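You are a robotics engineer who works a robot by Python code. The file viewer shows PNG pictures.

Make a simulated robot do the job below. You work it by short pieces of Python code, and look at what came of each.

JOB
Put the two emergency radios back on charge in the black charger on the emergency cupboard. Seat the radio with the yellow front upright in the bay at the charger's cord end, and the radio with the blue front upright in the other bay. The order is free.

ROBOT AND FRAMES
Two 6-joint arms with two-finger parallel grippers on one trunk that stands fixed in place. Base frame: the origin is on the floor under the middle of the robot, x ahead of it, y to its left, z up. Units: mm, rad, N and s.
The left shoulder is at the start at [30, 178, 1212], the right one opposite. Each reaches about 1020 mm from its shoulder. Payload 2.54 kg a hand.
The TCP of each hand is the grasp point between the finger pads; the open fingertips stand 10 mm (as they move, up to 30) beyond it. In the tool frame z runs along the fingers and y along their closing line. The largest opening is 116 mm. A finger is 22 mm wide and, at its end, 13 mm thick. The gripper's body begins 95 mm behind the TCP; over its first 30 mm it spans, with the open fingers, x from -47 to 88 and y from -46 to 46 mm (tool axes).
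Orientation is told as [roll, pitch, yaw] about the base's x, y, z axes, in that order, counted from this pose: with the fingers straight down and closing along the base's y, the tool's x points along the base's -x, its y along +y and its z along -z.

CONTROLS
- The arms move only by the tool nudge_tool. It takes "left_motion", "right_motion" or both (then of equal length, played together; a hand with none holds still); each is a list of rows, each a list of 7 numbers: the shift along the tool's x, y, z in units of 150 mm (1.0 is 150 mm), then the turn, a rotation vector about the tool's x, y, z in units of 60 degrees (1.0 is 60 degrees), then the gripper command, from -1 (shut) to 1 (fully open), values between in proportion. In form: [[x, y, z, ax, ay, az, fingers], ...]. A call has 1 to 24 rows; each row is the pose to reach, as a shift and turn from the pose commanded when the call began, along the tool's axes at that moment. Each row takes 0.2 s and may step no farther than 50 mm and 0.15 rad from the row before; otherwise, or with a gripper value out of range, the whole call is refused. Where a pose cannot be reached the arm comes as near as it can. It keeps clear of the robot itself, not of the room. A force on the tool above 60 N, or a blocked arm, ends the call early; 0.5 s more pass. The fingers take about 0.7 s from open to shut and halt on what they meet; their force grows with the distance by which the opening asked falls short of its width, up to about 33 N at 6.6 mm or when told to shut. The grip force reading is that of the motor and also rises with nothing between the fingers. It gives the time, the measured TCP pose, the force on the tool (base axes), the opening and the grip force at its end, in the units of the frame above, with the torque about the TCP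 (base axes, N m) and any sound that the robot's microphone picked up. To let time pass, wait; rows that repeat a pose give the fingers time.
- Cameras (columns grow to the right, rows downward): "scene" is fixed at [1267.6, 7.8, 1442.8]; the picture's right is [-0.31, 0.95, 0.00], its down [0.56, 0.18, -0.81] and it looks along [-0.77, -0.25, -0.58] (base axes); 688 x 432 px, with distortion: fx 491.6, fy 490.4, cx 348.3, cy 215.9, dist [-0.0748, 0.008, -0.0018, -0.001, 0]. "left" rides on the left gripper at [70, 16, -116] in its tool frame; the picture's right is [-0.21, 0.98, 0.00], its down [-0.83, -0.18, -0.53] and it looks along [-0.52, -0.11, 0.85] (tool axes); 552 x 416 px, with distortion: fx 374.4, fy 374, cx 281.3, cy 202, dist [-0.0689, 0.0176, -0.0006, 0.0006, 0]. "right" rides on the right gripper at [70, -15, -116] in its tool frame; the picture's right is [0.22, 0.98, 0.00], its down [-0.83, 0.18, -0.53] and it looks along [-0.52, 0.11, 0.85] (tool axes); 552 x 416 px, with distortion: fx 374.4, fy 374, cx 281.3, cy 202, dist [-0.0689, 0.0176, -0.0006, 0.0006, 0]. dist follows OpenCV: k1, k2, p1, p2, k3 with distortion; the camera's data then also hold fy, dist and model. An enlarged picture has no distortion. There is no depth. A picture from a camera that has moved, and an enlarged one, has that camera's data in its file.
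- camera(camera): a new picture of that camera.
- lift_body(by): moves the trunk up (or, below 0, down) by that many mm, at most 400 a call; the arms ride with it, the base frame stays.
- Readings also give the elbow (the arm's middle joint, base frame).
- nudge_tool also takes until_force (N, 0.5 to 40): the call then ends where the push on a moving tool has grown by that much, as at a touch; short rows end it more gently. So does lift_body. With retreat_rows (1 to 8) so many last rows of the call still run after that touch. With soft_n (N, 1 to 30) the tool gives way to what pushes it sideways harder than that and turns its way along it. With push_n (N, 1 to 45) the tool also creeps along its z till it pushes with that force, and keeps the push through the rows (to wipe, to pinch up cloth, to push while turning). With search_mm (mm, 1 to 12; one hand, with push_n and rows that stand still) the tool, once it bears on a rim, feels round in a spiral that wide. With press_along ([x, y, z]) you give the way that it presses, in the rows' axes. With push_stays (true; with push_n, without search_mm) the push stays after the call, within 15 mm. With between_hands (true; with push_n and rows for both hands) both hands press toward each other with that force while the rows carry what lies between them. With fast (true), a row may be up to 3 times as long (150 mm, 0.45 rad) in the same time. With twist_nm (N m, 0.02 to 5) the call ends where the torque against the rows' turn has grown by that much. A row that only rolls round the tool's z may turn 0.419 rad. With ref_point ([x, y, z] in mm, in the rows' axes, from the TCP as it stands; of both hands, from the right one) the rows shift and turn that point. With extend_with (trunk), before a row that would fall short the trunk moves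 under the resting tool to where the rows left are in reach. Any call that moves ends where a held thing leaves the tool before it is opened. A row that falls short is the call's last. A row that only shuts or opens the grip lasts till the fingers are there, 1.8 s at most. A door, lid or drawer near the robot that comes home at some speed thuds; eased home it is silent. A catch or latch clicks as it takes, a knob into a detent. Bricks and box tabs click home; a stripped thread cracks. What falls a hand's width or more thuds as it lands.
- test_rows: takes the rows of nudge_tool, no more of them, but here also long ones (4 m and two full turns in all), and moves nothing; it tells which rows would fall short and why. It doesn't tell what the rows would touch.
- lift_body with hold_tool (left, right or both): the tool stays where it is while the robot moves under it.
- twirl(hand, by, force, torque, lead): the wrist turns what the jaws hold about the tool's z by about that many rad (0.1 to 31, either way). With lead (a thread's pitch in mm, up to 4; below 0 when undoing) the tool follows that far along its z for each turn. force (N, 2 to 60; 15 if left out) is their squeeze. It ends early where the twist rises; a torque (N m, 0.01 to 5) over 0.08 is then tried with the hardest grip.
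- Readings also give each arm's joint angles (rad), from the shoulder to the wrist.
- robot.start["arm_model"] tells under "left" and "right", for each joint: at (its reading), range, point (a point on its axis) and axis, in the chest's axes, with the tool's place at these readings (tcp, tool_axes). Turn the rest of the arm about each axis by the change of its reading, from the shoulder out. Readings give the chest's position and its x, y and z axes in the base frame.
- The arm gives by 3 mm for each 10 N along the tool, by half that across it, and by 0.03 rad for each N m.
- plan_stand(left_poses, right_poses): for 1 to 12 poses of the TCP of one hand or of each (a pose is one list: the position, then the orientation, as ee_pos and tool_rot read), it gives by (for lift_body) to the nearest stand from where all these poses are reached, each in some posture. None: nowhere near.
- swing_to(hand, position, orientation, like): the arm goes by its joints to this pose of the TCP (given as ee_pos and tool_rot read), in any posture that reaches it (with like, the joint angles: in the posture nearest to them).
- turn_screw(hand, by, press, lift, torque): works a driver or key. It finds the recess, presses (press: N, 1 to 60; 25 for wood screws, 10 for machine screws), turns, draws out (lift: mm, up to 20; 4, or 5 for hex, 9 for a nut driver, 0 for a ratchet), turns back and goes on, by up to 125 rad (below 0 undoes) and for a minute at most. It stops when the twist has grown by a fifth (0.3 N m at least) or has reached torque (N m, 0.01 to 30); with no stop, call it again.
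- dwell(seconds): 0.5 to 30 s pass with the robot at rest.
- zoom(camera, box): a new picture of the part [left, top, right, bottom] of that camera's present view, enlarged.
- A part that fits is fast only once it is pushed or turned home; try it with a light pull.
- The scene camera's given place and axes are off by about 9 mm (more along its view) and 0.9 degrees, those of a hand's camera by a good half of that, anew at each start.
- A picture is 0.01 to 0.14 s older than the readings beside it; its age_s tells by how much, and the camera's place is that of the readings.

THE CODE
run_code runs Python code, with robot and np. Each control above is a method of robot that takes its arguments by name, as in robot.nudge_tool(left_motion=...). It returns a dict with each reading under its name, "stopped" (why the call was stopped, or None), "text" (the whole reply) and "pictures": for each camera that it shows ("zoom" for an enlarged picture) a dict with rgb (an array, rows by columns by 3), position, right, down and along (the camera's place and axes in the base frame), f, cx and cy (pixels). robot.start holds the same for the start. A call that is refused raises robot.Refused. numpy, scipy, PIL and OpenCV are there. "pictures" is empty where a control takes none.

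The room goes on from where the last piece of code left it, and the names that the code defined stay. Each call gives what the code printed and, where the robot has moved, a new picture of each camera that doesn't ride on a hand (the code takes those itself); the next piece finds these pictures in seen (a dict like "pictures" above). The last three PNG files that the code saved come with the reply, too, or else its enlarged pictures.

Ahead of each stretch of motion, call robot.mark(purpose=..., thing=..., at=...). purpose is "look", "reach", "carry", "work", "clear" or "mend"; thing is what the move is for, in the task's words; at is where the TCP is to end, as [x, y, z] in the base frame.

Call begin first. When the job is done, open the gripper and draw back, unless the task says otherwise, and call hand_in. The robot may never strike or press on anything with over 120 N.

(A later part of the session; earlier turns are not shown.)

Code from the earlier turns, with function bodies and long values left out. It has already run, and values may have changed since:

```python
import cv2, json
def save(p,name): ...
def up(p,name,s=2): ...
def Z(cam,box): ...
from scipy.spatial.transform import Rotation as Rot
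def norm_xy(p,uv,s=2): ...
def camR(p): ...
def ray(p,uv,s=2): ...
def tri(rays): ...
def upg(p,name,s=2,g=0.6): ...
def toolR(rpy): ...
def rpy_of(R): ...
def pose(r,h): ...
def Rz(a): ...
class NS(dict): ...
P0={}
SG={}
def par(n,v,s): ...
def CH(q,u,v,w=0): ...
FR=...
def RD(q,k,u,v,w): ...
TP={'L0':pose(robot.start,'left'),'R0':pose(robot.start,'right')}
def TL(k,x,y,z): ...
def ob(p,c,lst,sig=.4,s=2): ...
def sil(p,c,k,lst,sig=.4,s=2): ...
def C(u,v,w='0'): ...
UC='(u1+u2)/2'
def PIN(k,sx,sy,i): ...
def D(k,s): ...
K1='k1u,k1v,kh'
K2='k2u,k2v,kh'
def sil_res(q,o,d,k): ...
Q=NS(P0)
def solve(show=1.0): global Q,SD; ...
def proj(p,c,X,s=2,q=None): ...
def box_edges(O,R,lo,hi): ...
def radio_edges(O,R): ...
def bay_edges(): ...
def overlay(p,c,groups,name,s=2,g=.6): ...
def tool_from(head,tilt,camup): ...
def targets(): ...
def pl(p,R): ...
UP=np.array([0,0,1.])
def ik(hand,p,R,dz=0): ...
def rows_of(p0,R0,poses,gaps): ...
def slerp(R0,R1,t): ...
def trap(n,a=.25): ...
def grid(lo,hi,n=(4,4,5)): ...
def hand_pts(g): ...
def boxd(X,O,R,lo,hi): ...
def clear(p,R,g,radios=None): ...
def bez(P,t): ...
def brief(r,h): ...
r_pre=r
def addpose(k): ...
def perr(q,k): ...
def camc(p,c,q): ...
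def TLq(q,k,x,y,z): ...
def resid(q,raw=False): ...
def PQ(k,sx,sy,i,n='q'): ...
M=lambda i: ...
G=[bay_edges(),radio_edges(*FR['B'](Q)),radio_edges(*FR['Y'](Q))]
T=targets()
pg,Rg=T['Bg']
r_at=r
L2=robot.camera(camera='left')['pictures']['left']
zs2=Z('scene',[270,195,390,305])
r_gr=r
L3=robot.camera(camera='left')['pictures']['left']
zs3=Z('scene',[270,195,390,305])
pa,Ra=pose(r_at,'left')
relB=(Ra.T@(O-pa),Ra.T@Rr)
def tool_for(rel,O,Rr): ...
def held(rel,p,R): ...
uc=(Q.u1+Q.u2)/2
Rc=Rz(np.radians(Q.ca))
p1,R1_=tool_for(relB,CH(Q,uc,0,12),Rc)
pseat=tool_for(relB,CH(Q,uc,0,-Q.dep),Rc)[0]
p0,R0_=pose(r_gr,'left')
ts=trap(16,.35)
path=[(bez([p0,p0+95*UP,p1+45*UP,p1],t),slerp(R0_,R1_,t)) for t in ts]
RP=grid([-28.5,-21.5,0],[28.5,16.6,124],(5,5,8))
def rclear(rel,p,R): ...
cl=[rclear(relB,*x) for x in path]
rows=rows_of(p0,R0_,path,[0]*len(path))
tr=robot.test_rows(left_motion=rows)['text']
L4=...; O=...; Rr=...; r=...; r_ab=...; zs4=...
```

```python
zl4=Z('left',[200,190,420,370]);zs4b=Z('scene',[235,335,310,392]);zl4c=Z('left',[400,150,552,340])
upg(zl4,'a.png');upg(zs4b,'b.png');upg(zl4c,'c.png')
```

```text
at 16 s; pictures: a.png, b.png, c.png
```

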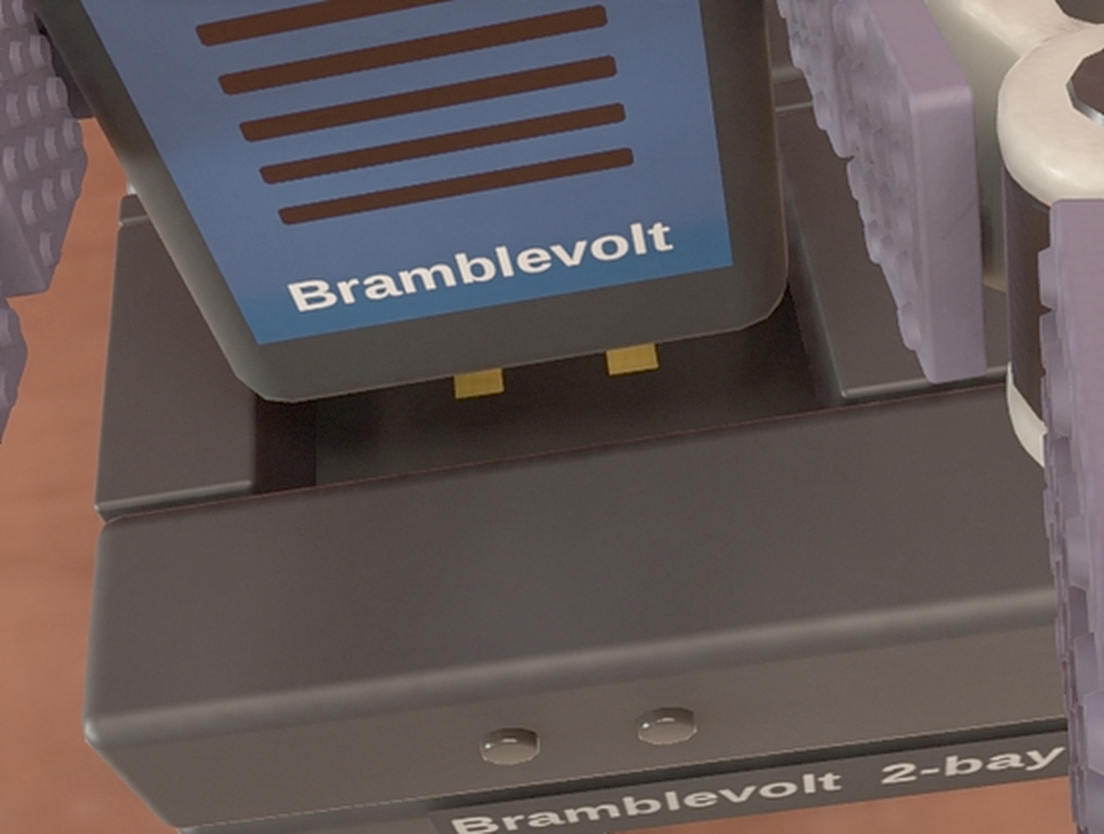

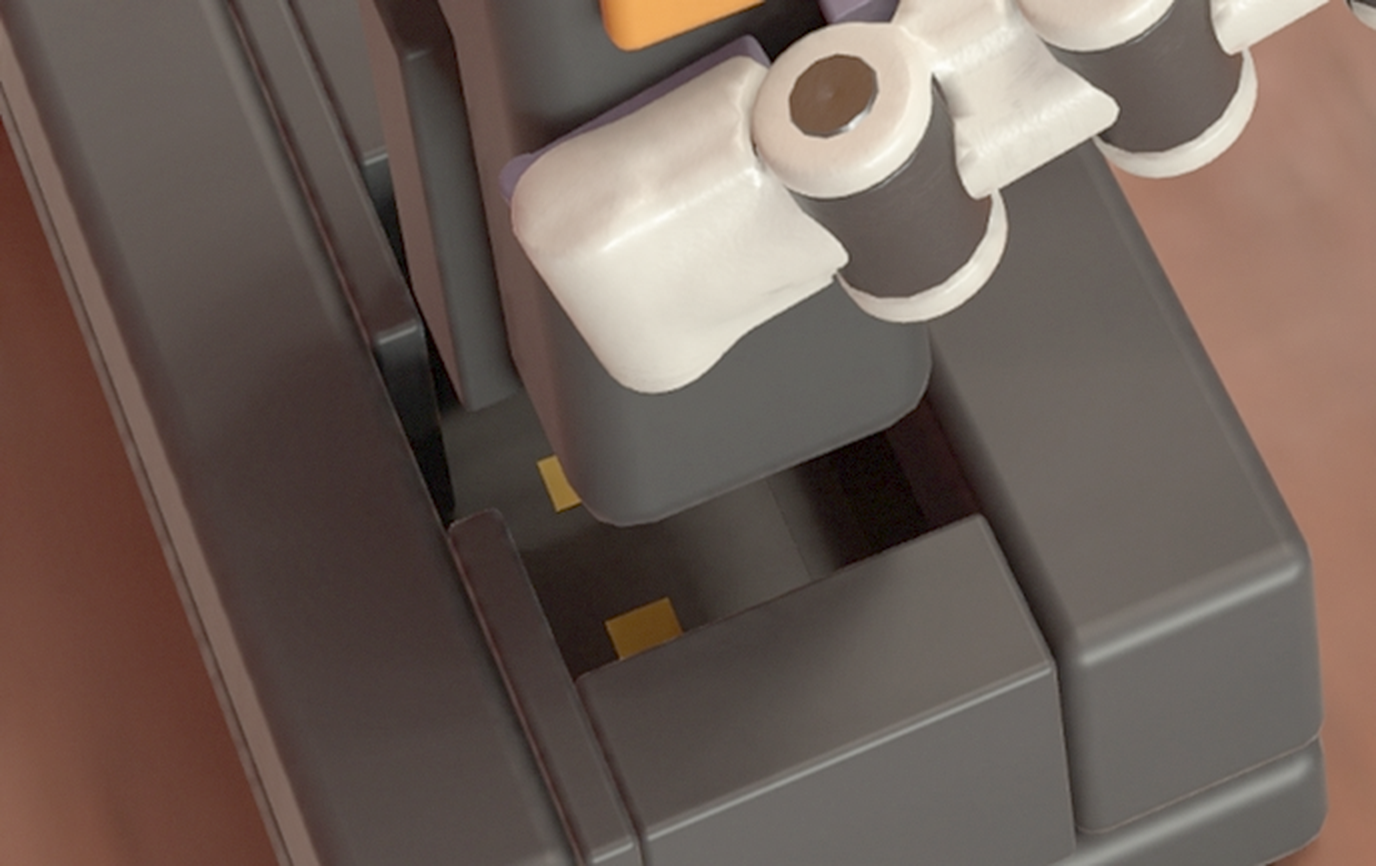

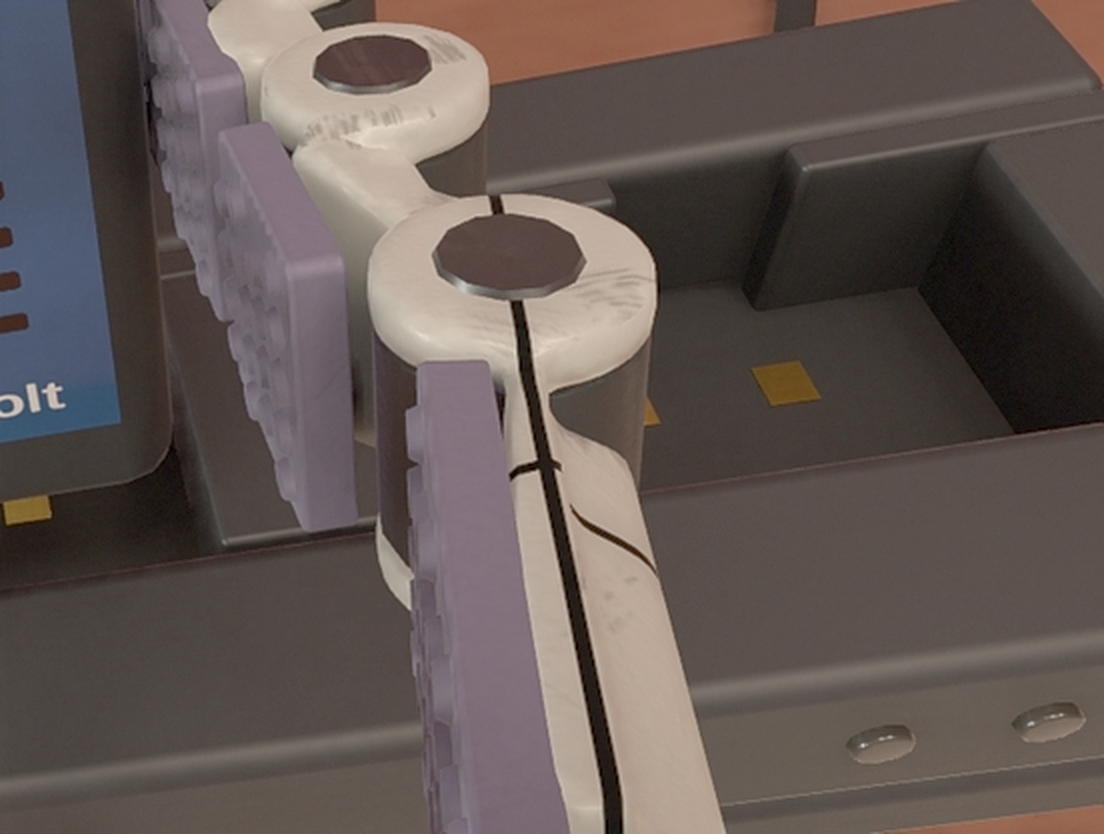

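```python
TP['L4']=pose(r_ab,'left');addpose('L4')
for n in SG:
    if n[0]=='e' and n[3]=='t':SG[n]=.8
for p in(L4,zl4,zl4c):p['_k']='L4'
def addfree(k,s,w):
    for n,v,sg in(('u',0,10),('v',0,10),('w',w,10),('a',0,4),('b',0,4),('c',0,4)):par(k+n,v,sg)
    FR[k]=lambda q:(CH(q,s*(q.u1+q.u2)/2+q[k+'u'],q[k+'v'],q[k+'w']),Rz(np.radians(q.ca))@cv2.Rodrigues(np.radians([q[k+'a'],q[k+'b'],q[k+'c']]))[0])
addfree('B4',1,11)
ob(zl4,'l',[(C('u2','hv'),(253,487)),(C('u1','hv'),(840,399)),(C('u3','hv'),(94,511)),(C(f'{UC}+clu','clv','clw'),(510,750)),(C(f'{UC}-clu','clv','clw'),(667,730)),(D('B4','lw,T/2,l0'),(258,346)),(D('B4','-lw,T/2,l0'),(733,266))])
ob(zl4c,'l',[(C('-u2','-hv'),(984,145)),(C(f'-{UC}-sw','-hv'),(800,171)),(C(f'-{UC}+sw','-hv'),(617,200)),(C(f'-{UC}-ku','kv','-dep'),(786,383)),(C('-u2','-hv','-dep'),(919,287))])
ob(L4,'l',[(D('B4','lu,T/2+1,lh'),(390,168)),(D('B4','0,T/2+1,lh'),(476,148)),(D('B4','-lu,T/2+1,lh'),(566,128)),(D('B4','lw,T/2,l1'),(273,101)),(D('B4','-lw,T/2,l1'),(637,13))])
sil(zl4,'l','B4',[(110,160),(235,365),(786,280),(770,100),(520,366)])
ob(zs4b,'s',[(D('B4','rw,-T/2-rt,r1'),(404,57)),(D('B4','rw,-T/2-rt,r0'),(467,413)),(D('B4','W/2+pt,-pw,p0'),(624,56))],.5)
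ob(zs4,'s',[(D('B4',K1),(721,221)),(D('B4',K2),(691,164))],.6)
sil(zs4b,'s','B4',[(930,350),(780,471)])
for n in P0: Q.setdefault(n,P0[n])
solve(1.)
```

```text
cost 93.4648132584265 592
st0=-5.47±1.44, sr0=-0.63±0.06, st1=0.20±1.11, sr1=-0.33±0.09, st2=-8.53±1.56, sr2=0.24±0.06, lt0=1.61±0.30, lr0=-0.22±0.11, lt1=4.07±0.52, lr1=0.23±0.09, lt2=-3.40±0.84, lr2=-0.14±0.09, rt0=-5.46±0.39, rr0=-0.34±0.13, rt1=-4.09±0.54, rr1=0.01±0.11, rt2=-7.78±0.87, rr2=-0.14±0.11, px=13.13±0.43, py1=70.00±0.25, pz1=-18.72±0.89, py2=70.55±0.26, pz2=-42.61±0.88, py3=71.54±0.29, pz3=-66.53±0.91, zt=851.50±0.82, cx=875.01±0.74, cy=-268.66±0.65, ca=44.98±0.10, ch=43.86±0.30, hv=19.42±0.08, u1=18.35±0.12, u2=81.59±0.20, u3=99.50±0.25, sw=11.14±0.13, st=4.55±0.23, dep=27.98±0.31, ku=9.81±0.32, kv=-8.03±0.23, W=56.75±0.25, T=33.20±0.24, H=123.40±0.51, rr=4.05±0.10, Bx=713.02±0.60, By=-248.14±0.51, Ba=44.78±0.31, Yx=637.99±0.56, Yy=-308.00±0.50, Ya=-54.27±0.37, k1u=19.63±0.31, k1v=2.09±0.32, k2u=-3.17±0.32, k2v=1.99±0.33, kh=141.24±0.41, au=-20.88±0.37, av=-6.10±0.42, ah=197.13±0.55, lu=12.03±0.17, lh=103.47±0.35, lw=22.87±0.14, l0=14.62±0.37, l1=115.40±0.38, rw=7.69±0.17, rt=4.94±0.27, r0=-0.00±0.47, r1=48.94±0.36, pt=4.99±0.33, pw=8.34±0.25, p0=69.71±0.51, p1=105.17±0.64, kx=880.97±1.30, ky=34.66±1.03, eL0t0=-0.00±0.64, eL0r0=0.00±0.10, eL0t1=-0.77±0.61, eL0r1=0.07±0.13, eL0t2=-0.44±0.57, eL0r2=-0.06±0.10, eR0t0=0.14±0.57, eR0r0=-0.11±0.10, eR0t1=0.19±0.55, eR0r1=-0.04±0.12, eR0t2=0.05±0.53, eR0r2=-0.00±0.10, eL1t0=-1.53±0.59, eL1r0=0.05±0.12, eL1t1=0.61±0.55, eL1r1=0.05±0.11, eL1t2=0.17±0.57, eL1r2=-0.12±0.10, eR1t0=0.40±0.60, eR1r0=0.06±0.10, eR1t1=-0.17±0.56, eR1r1=-0.02±0.13, eR1t2=-0.30±0.53, eR1r2=0.02±0.11, qy1=52.55±0.31, qz1=-2.70±0.90, qy2=52.95±0.33, qz2=-26.79±0.90, qy3=53.70±0.34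, qz3=-50.73±0.88, clv=46.03±0.31, clw=-12.36±0.32, clu=7.95±0.19, eL4t0=0.48±0.71, eL4r0=0.01±0.12, eL4t1=0.22±0.59, eL4r1=-0.02±0.14, eL4t2=0.48±0.58, eL4r2=0.04±0.12, B4u=0.71±0.25, B4v=1.52±0.29, B4w=10.66±0.35, B4a=-0.05±0.21, B4b=0.14±0.17, B4c=0.11±0.49
lL0 TL('L0',1*px,-1*py1,pz1) [-0.84 -0.65]
lL0 TL('L0',1*px,-1*py2,pz2) [-0.88 -0.5 ]
s RD(q,'Y',W/2+pt,-pw,p1) [-0.01 -1.23]
rR0 RD(q,'B',lw,T/2,l0) [0.7  1.52]
rR0 RD(q,'B',-lw,T/2,l1) [-0.03 -1.  ]
rR1 np.array([mx8,my8,zt+.4]) [-0.95  0.82]
rR1 RD(q,'Y',-rw,-T/2-rt,r0) [ 0.11 -1.03]
at 16 s; pictures: none, as the robot has not moved
```

```python
Rc=Rz(np.radians(Q.ca));uc=(Q.u1+Q.u2)/2
p0,R0_=pose(r_ab,'left');cor=Rc@np.array([-Q.B4u,-Q.B4v+.2,0])
ds=[5,10,15,20,25,30,34,37,39,40.5,42]
path=[(p0+cor-d*UP,R0_) for d in ds]
robot.mark(purpose='carry',thing='radio with the blue front',at=[float(x) for x in p0+cor-38.6*UP])
r=robot.nudge_tool(left_motion=rows_of(p0,R0_,path,[0]*len(path)),until_force=5);brief(r,'left')
r_in=r;print(Rc.T@(pose(r,'left')[0]-p0))
seatB=radio_edges(CH(Q,uc,0,-Q.dep),Rc)
L5=robot.camera(camera='left')['pictures']['left'];upg(L5,'a.png')
zs5=Z('scene',[190,260,330,420]);overlay(zs5,'s',[bay_edges(),seatB],'b.png')
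```

```text
t 18.4 stopped stopped in row 11 (left hand): the force on the tool changed by as much as was asked; the commanded pose now lies on the row's line, as far along as the tool got | ee_pos=[903.1, -225.4, 919.4] tool_rot=[-0.018, 1.308, 2.342] force=[0.1, -0.1, 0.3] ft_torque=[0.03, -0.12, -0.01] finger_gap=57.9 finger_force=33.0 joint angles=[-0.323, 1.323, 0.0, 1.988, 1.03, 0.518, 2.044] [3.0, -1.2, 1030.7]
   left joints allow a turn about the tool's z of: [5.061, -0.873]
   stopped in row 11 (left hand): the force on the tool changed by as much as was asked; the commanded pose now lies on the row's line, as far along as the tool got
[ -2.26   0.28 -38.4 ]
at 18 s; pictures: scene, a.png, b.png
```

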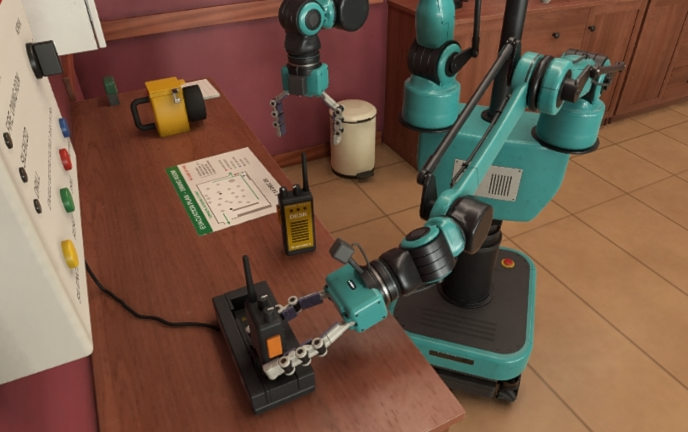

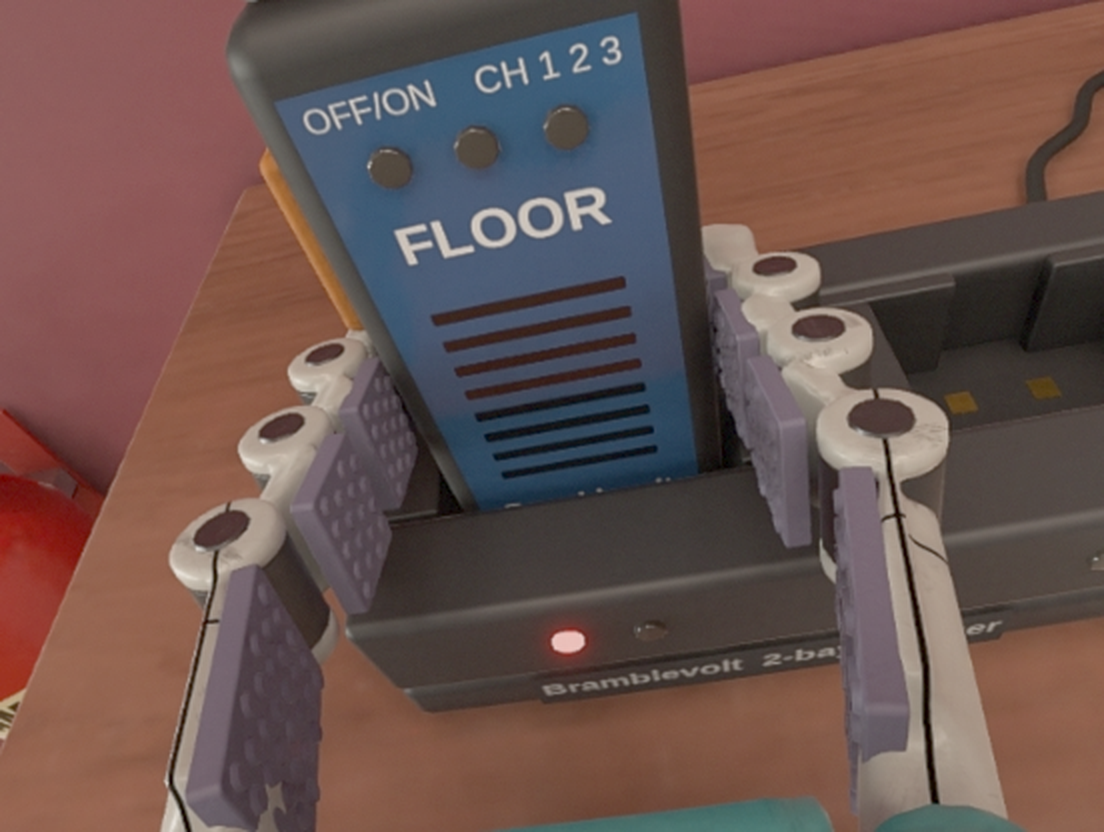

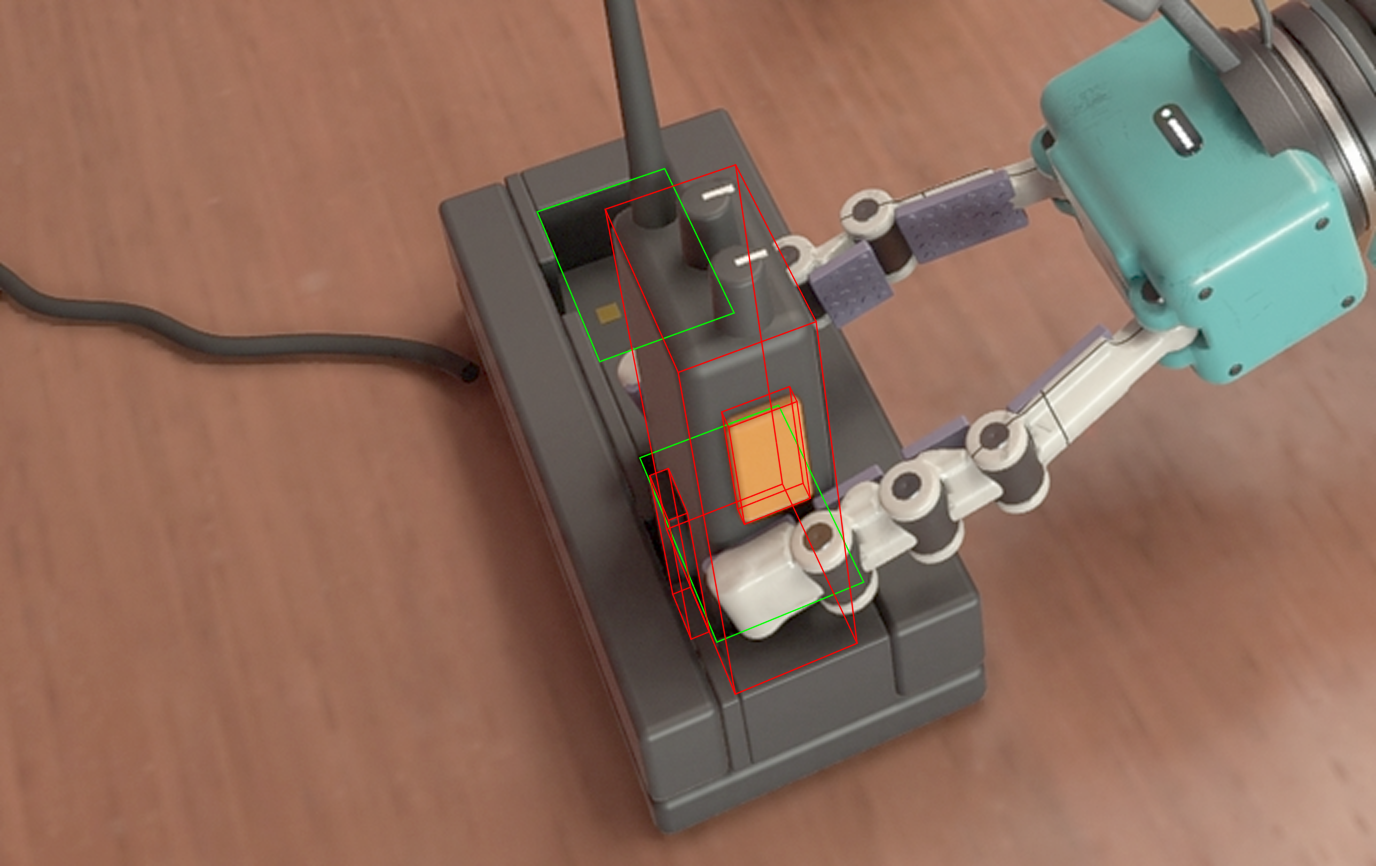

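```python
p0,R0_=pose(r_in,'left');pb=p0-170*R0_[:,2]
robot.mark(purpose='clear',thing='radio with the blue front',at=[float(x) for x in pb])
r=robot.nudge_tool(left_motion=rows_of(p0,R0_,[(p0,R0_)],[84]));brief(r,'left')
if r['left_finger_gap']>75:
    ts=trap(9,.35)
    r=robot.nudge_tool(left_motion=rows_of(p0,R0_,[(p0+(pb-p0)*t,R0_) for t in ts],[84]*9));brief(r,'left')
r_lb=r
L6=robot.camera(camera='left')['pictures']['left'];overlay(L6,'l',[bay_edges(),seatB],'a.png')
zs6=Z('scene',[255,175,345,262]);overlay(zs6,'s',[radio_edges(*FR['Y'](Q))],'b.png')
# plan the right hand's way (nothing moves)
T=targets();pg,Rg=T['Yg'];preY=pg-80*Rg[:,2]
p0,R0_=pose(r,'right');print(p0,preY,np.linalg.norm(Rot.from_matrix(R0_.T@Rg).as_rotvec()))
RAD=[(CH(Q,uc,0,-Q.dep),Rc),FR['Y'](Q)]
ts=trap(15,.3);pathY=[(bez([p0,preY-60*Rg[:,2],preY],t),slerp(R0_,Rg,t)) for t in ts];gY=[116-52*t for t in ts]
for (p,R),g in zip(pathY,gY):print(p,p-245*R[:,2],clear(p,R,g,RAD),ik('right',p,R,-180))
print(clear(pg,Rg,60,RAD))
rowsY=rows_of(p0,R0_,pathY,gY);print(robot.test_rows(right_motion=rowsY)['text'])
```

```text
t 19.3 stopped None | ee_pos=[903.4, -223.5, 919.8] tool_rot=[-0.005, 1.316, 2.355] force=[-0.7, 0.7, -0.1] ft_torque=[0.02, -0.03, -0.03] finger_gap=84.5 finger_force=0.0 joint angles=[-0.321, 1.321, 0.0, 1.995, 1.044, 0.518, 2.037] [3.1, -1.3, 1030.7]
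   left joints allow a turn about the tool's z of: [5.061, -0.873]
t 21.5 stopped None | ee_pos=[787.4, -111.4, 963.6] tool_rot=[-0.005, 1.316, 2.355] force=[-0.1, 0.3, 0.1] ft_torque=[0.01, -0.01, 0.0] finger_gap=84.5 finger_force=0.1 joint angles=[-0.204, 0.867, 0.0, 2.365, 1.129, 0.621, 1.936] [3.5, -0.2, 1030.9]
   left joints allow a turn about the tool's z of: [4.887, -1.047]
[ 403.8 -377.8  966.6] [ 591.58 -243.49  966.75] 1.40889888993525
[ 407.11 -374.07  967.19] [ 404.77 -373.22 1212.18] [105.49 358.76 434.55 161.74] [  0.48   0.13   2.12   0.     1.56  -0.47 369.48]
[ 416.85 -363.18  968.9 ] [ 406.84 -358.19 1213.64] [107.   347.19 426.47 153.44] [  0.45   0.11   2.12  -0.     1.53  -0.41 365.96]
[ 432.53 -346.02  971.48] [ 410.01 -333.67 1215.13] [109.29 329.01 412.67 139.46] [  0.39   0.09   2.12  -0.01   1.47  -0.31 360.62]
[ 453.3  -324.07  974.57] [ 414.   -300.57 1215.25] [112.   305.82 394.42 124.76] [  0.31   0.07   2.12  -0.04   1.39  -0.16 354.18]
[ 477.32 -300.03  977.56] [ 418.49 -261.37 1212.23] [114.28 280.22 368.73 110.3 ] [  0.21   0.06   2.13  -0.11   1.3    0.03 347.69]
[ 499.77 -279.25  979.62] [ 422.86 -223.81 1205.53] [115.07 257.4  339.88  92.75] [  0.12   0.06   2.15  -0.2    1.23   0.23 342.7 ]
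[ 519.94 -262.46  980.66] [ 427.29 -189.37 1195.37] [114.43 237.61 314.24  81.82] [  0.03   0.09   2.19  -0.32   1.17   0.43 339.36]
[ 537.82 -249.67  980.68] [ 432.07 -158.35 1181.93] [109.35 220.24 291.61  72.93] [ -0.05   0.13   2.23  -0.45   1.15   0.63 337.66]
[ 553.42 -240.88  979.67] [ 437.44 -131.08 1165.45] [102.41 204.66 271.86  58.84] [ -0.11   0.18   2.29  -0.58   1.14   0.82 337.63]
[ 566.74 -236.08  977.63] [ 443.57 -107.9  1146.23] [ 96.91 190.34 254.99  47.94] [ -0.17   0.25   2.35  -0.72   1.15   0.99 339.28]
[ 577.5  -235.25  974.67] [ 450.4   -89.59 1125.19] [ 93.6  177.32 241.49  39.33] [ -0.21   0.32   2.41  -0.84   1.18   1.15 342.51]
[ 584.55 -237.3   971.6 ] [ 456.51  -78.15 1106.9 ] [ 92.57 167.46 232.98  33.16] [ -0.23   0.38   2.46  -0.94   1.2    1.26 346.24]
[ 588.74 -240.25  969.03] [ 461.25  -71.82 1093.14] [ 92.03 160.79 228.29  28.97] [ -0.24   0.43   2.49  -1.     1.22   1.33 349.52]
[ 590.91 -242.61  967.34] [ 464.23  -68.77 1084.64] [ 91.65 156.98 226.08  26.57] [ -0.25   0.46   2.52  -1.04   1.24   1.37 351.72]
[ 591.58 -243.49  966.75] [ 465.25  -67.89 1081.77] [ 91.51 155.74 225.45  25.81] [ -0.25   0.47   2.52  -1.05   1.24   1.39 352.5 ]
[ 53.7   86.81 193.15  10.09]
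every row is in reach
at 22 s; pictures: scene, a.png, b.png
```

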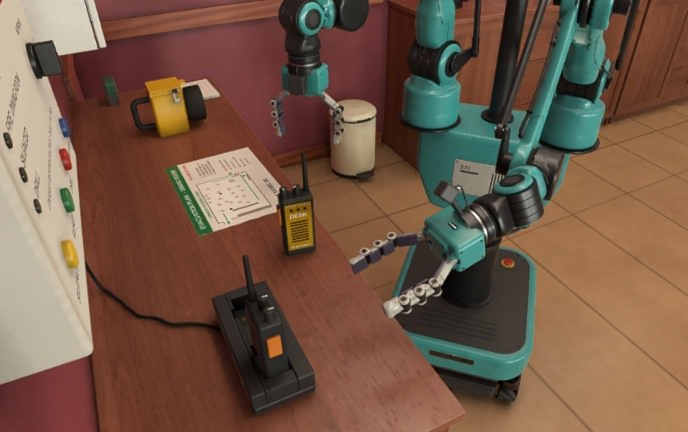

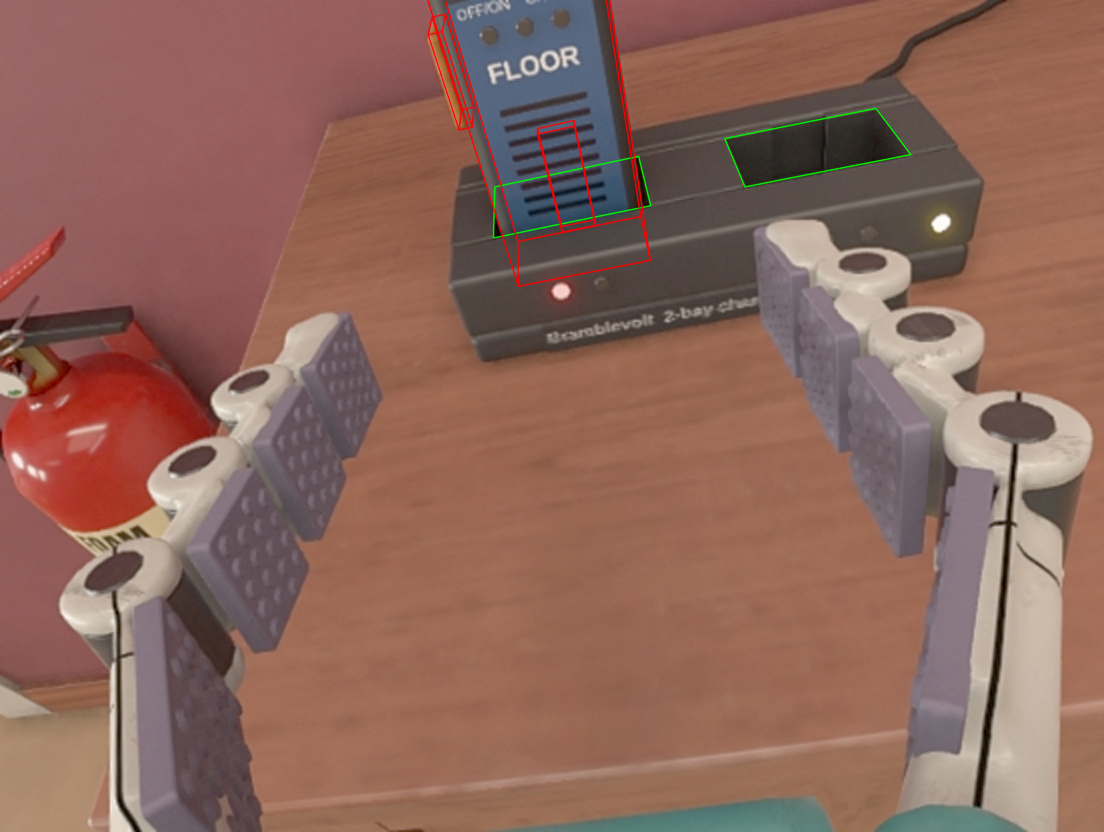

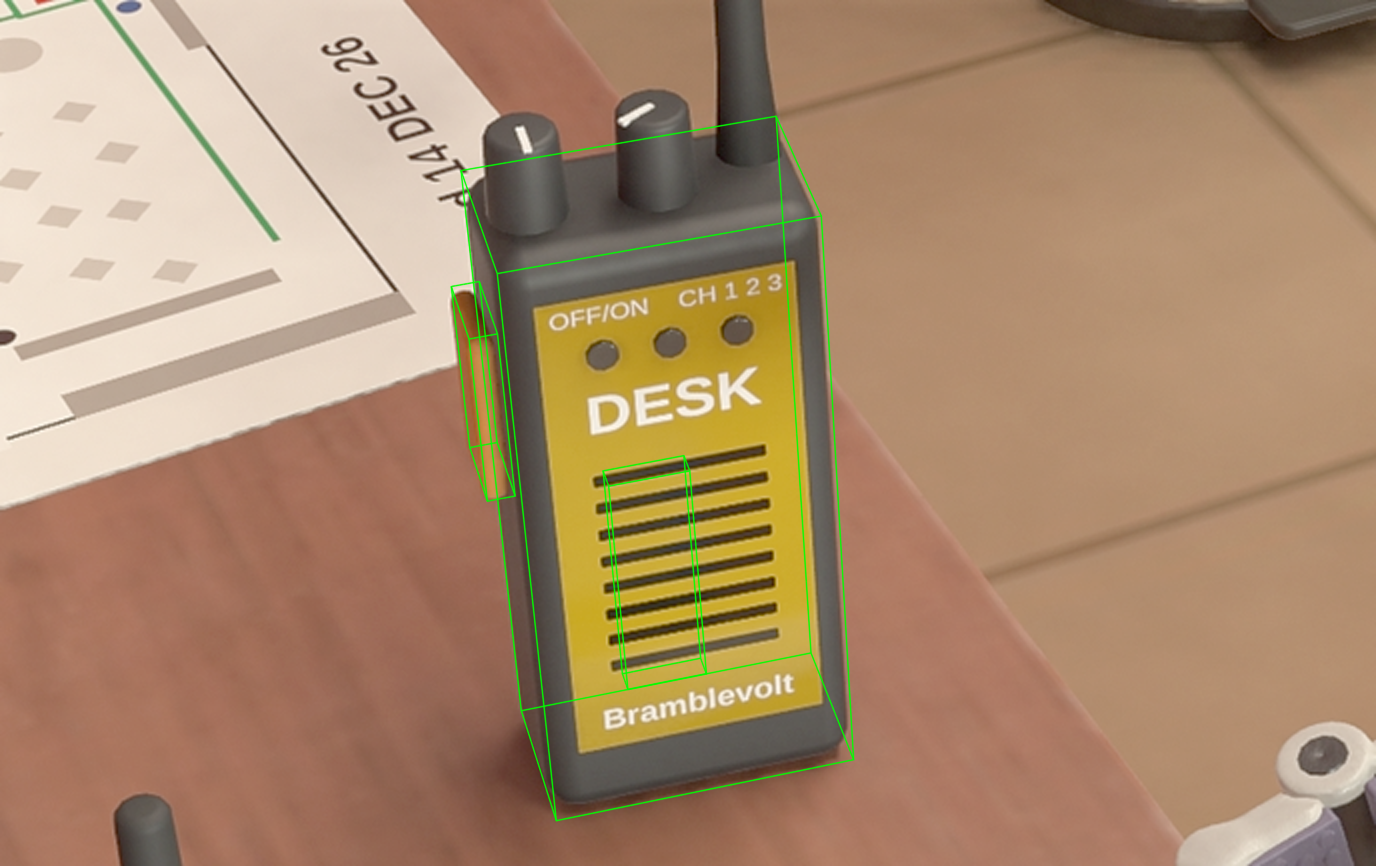

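```python
zl6=Z('left',[215,20,505,200]);upg(zl6,'a.png',g=.9)
zl6b=Z('left',[410,80,500,145]);upg(zl6b,'b.png',g=1)
```

```text
at 22 s; pictures: a.png, b.png
```

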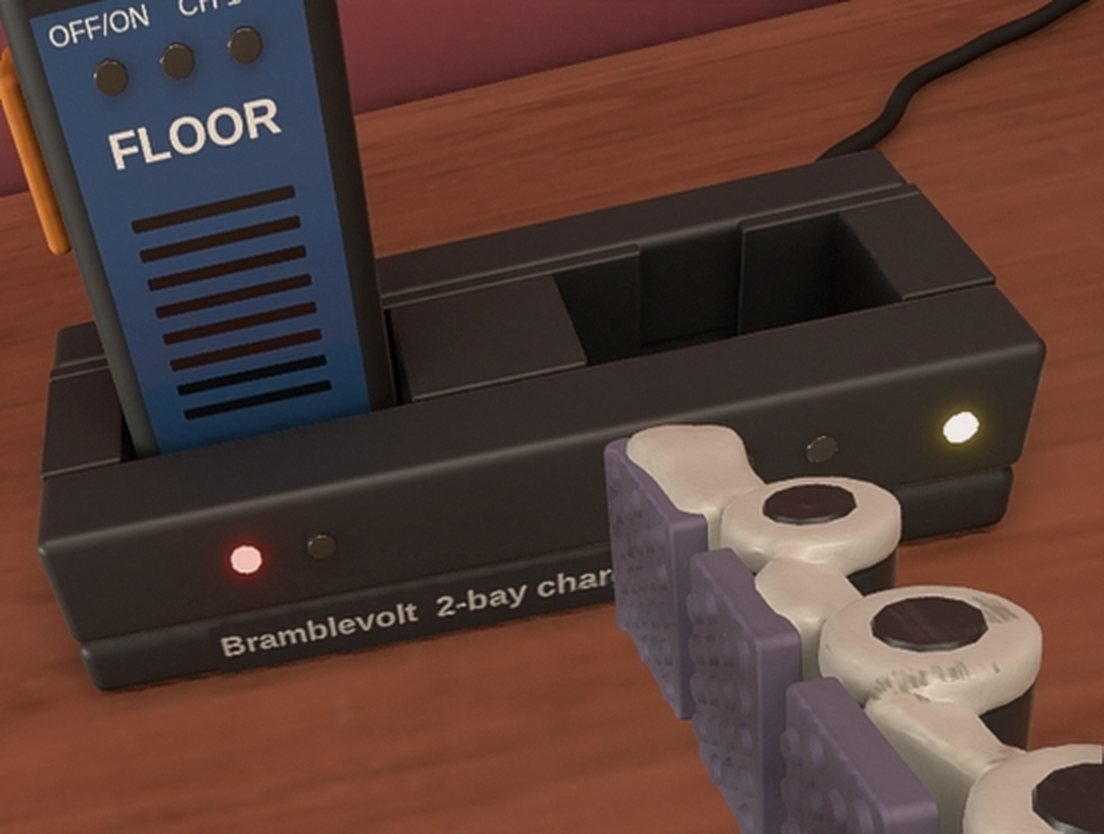

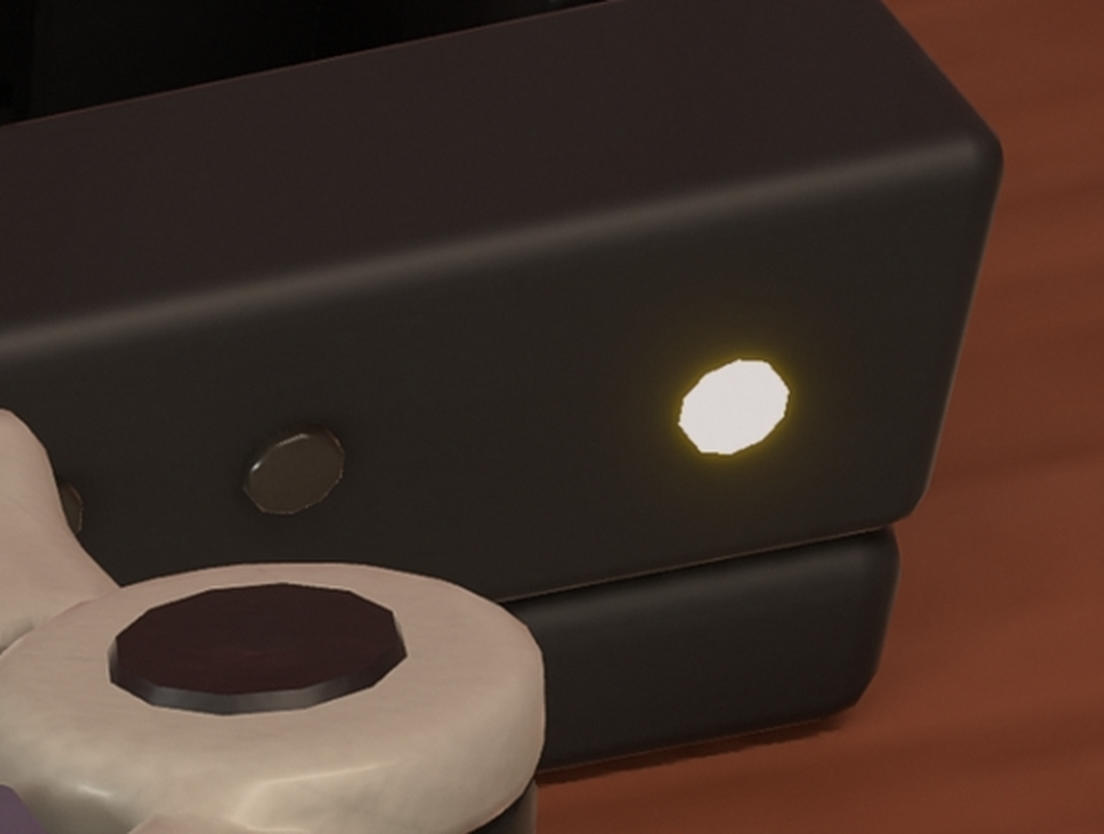

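```python
ob(zs6,'s',[(D('Y','lu,T/2+1,lh'),(602,355)),(D('Y','0,T/2+1,lh'),(670,342)),(D('Y','-lu,T/2+1,lh'),(737,330)),(D('Y','lw,T/2,l1'),(534,307)),(D('Y','-lw,T/2,l1'),(794,260)),(D('Y','lw,T/2,l0'),(579,754)),(D('Y','-lw,T/2,l0'),(822,705))],.4)
import io,contextlib
with contextlib.redirect_stdout(io.StringIO()): solve()
print({k:round(Q[k],2) for k in('Yx','Yy','Ya','zt','cx','cy','ca')})
T=targets();pg,Rg=T['Yg']
p0,R0_=pose(r_lb,'right')
ts=trap(18,.33)
def ease(t,e): 
    x=min(t/e,1);return x+x*x-x**3
pathY=[(bez([p0,pg-130*Rg[:,2],pg-80*Rg[:,2],pg],t),slerp(R0_,Rg,ease(t,.85))) for t in ts];gY=[116-58*ease(t,.9) for t in ts]
for (p,R),g in zip(pathY,gY):print(p,p-245*R[:,2],round(g),clear(p,R,g,RAD),FR['Y'](Q)[1].T@(p+25*R[:,2]-FR['Y'](Q)[0]))
rowsY=rows_of(p0,R0_,pathY,gY);print(robot.test_rows(right_motion=rowsY)['text'])
print(max(np.linalg.norm(a[0]-b[0]) for a,b in zip(pathY,pathY[1:])),max(Rot.from_matrix(a[1].T@b[1]).magnitude() for a,b in zip(pathY,pathY[1:])))
```

```text
{'Yx': np.float64(637.97), 'Yy': np.float64(-307.96), 'Ya': np.float64(-54.18), 'zt': np.float64(851.52), 'cx': np.float64(875.0), 'cy': np.float64(-268.66), 'ca': np.float64(44.98)}
[ 407.17 -374.27  967.09] [ 405.39 -373.72 1212.08] 116 [105.36 358.84 434.3  161.48] [ -81.15 -225.85   90.57]
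[ 417.04 -364.03  968.47] [ 409.05 -360.17 1213.31] 114 [106.54 347.54 425.61 152.89] [ -83.03 -211.54   91.97]
[ 432.73 -348.14  970.51] [ 414.   -338.13 1214.59] 112 [108.2  329.75 411.74 138.34] [ -85.59 -188.99   94.08]
[ 453.14 -328.27  972.81] [ 418.92 -308.35 1214.59] 108 [109.83 306.85 393.41 122.76] [ -88.01 -160.12   96.61]
[ 476.9  -306.59  974.85] [ 422.75 -271.89 1211.26] 103 [110.75 280.43 370.89 109.96] [ -89.27 -127.41   99.21]
[ 502.43 -285.67  976.02] [ 425.47 -230.32 1201.94] 97 [109.78 251.83 336.93  86.75] [-88.22 -93.81 101.45]
[ 526.13 -269.39  975.75] [ 428.33 -189.84 1185.83] 89 [104.66 225.07 305.28  69.34] [-84.31 -64.78 102.8 ]
[ 546.31 -259.05  974.  ] [ 433.06 -155.14 1164.79] 82 [ 94.74 202.01 278.75  55.98] [-77.94 -42.54 103.  ]
[ 563.49 -254.04  970.86] [ 440.6  -127.44 1140.85] 76 [ 87.8  182.06 257.17  41.82] [-69.5  -26.24 101.99]
[ 578.18 -253.72  966.46] [ 450.81 -107.72 1116.41] 70 [ 84.82 164.52 240.13  27.73] [-59.29 -14.92  99.64]
[ 590.91 -257.45  960.92] [ 462.67  -96.45 1093.8 ] 65 [ 82.05 148.59 226.94  15.57] [-47.52  -7.61  95.84]
[ 602.18 -264.62  954.33] [ 474.79  -93.7  1075.1 ] 61 [ 77.67 133.44 216.62  10.86] [-34.34  -3.33  90.49]
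[ 611.78 -273.76  947.42] [ 485.12  -98.62 1062.79] 59 [ 71.75 119.49 208.75  11.54] [-21.01  -1.21  84.12]
[ 619.33 -282.67  941.23] [ 492.73 -107.26 1056.25] 58 [ 65.6  107.88 202.96  12.06] [-9.34 -0.32 77.97]
[ 625.16 -290.3   936.12] [ 498.56 -114.9  1051.14] 58 [ 60.49  98.78 198.78  12.32] [ 0.26 -0.06 72.86]
[ 629.38 -296.05  932.33] [ 502.78 -120.65 1047.35] 58 [ 56.7   92.37 196.05  10.76] [ 7.39 -0.01 69.07]
[ 631.94 -299.6   930.  ] [ 505.34 -124.19 1045.02] 58 [ 54.37  88.58 194.51   9.33] [11.77 -0.   66.74]
[ 632.81 -300.8   929.22] [ 506.21 -125.39 1044.24] 58 [ 53.59  87.34 194.01   9.26] [13.24  0.   65.96]
every row is in reach
33.02924948817823 0.18275438354420853
at 22 s; pictures: scene
```

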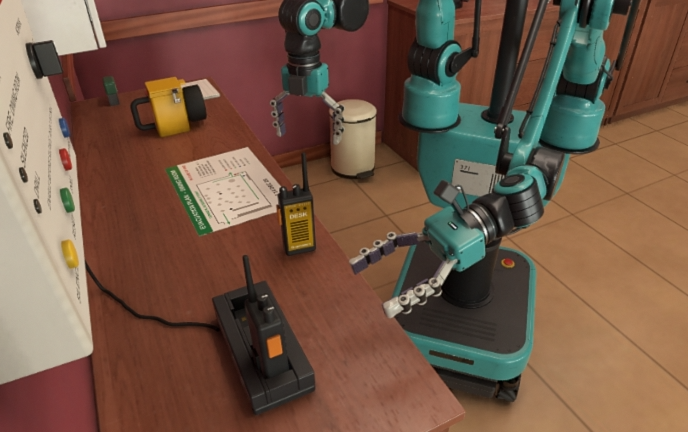

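```python
ts=trap(23,.3)
pathY=[(bez([p0,pg-135*Rg[:,2],pg-90*Rg[:,2],pg],t),slerp(R0_,Rg,ease(t,.85))) for t in ts];gY=[116-54*ease(t,1)**1.5 for t in ts]
cl=np.min([clear(p,R,g,RAD) for (p,R),g in zip(pathY,gY)],0);print(cl)
rowsY=rows_of(p0,R0_,pathY,gY);tr=robot.test_rows(right_motion=rowsY)['text'];print(tr)
if 'every row is in reach' in tr and cl.min()>10:
    robot.mark(purpose='reach',thing='radio with the yellow front',at=[float(x) for x in pg])
    r=robot.nudge_tool(right_motion=rowsY);brief(r,'right');print(pg,rpy_of(Rg))
    r_aty=r
    GY=[bay_edges(),radio_edges(*FR['Y'](Q))]
    R2=robot.camera(camera='right')['pictures']['right'];overlay(R2,'r',GY,'a.png')
    zs7=Z('scene',[260,140,380,265]);overlay(zs7,'s',GY,'b.png')
```

```text
[ 53.82  86.38 192.28  10.93]
every row is in reach
t 27.4 stopped None | ee_pos=[633.0, -299.7, 930.0] tool_rot=[-0.004, -1.081, -0.944] force=[-0.3, 0.0, 0.2] ft_torque=[-0.02, -0.03, -0.02] finger_gap=62.9 finger_force=0.0 joint angles=[-0.115, 0.602, 0.0, 2.573, -1.028, 1.126, 1.318] [3.4, -0.6, 1030.4]
   right joints allow a turn about the tool's z of: [1.571, -4.189]
[ 632.81 -300.8   929.22] [ 0.   -1.08 -0.95]
at 27 s; pictures: scene, a.png, b.png
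```

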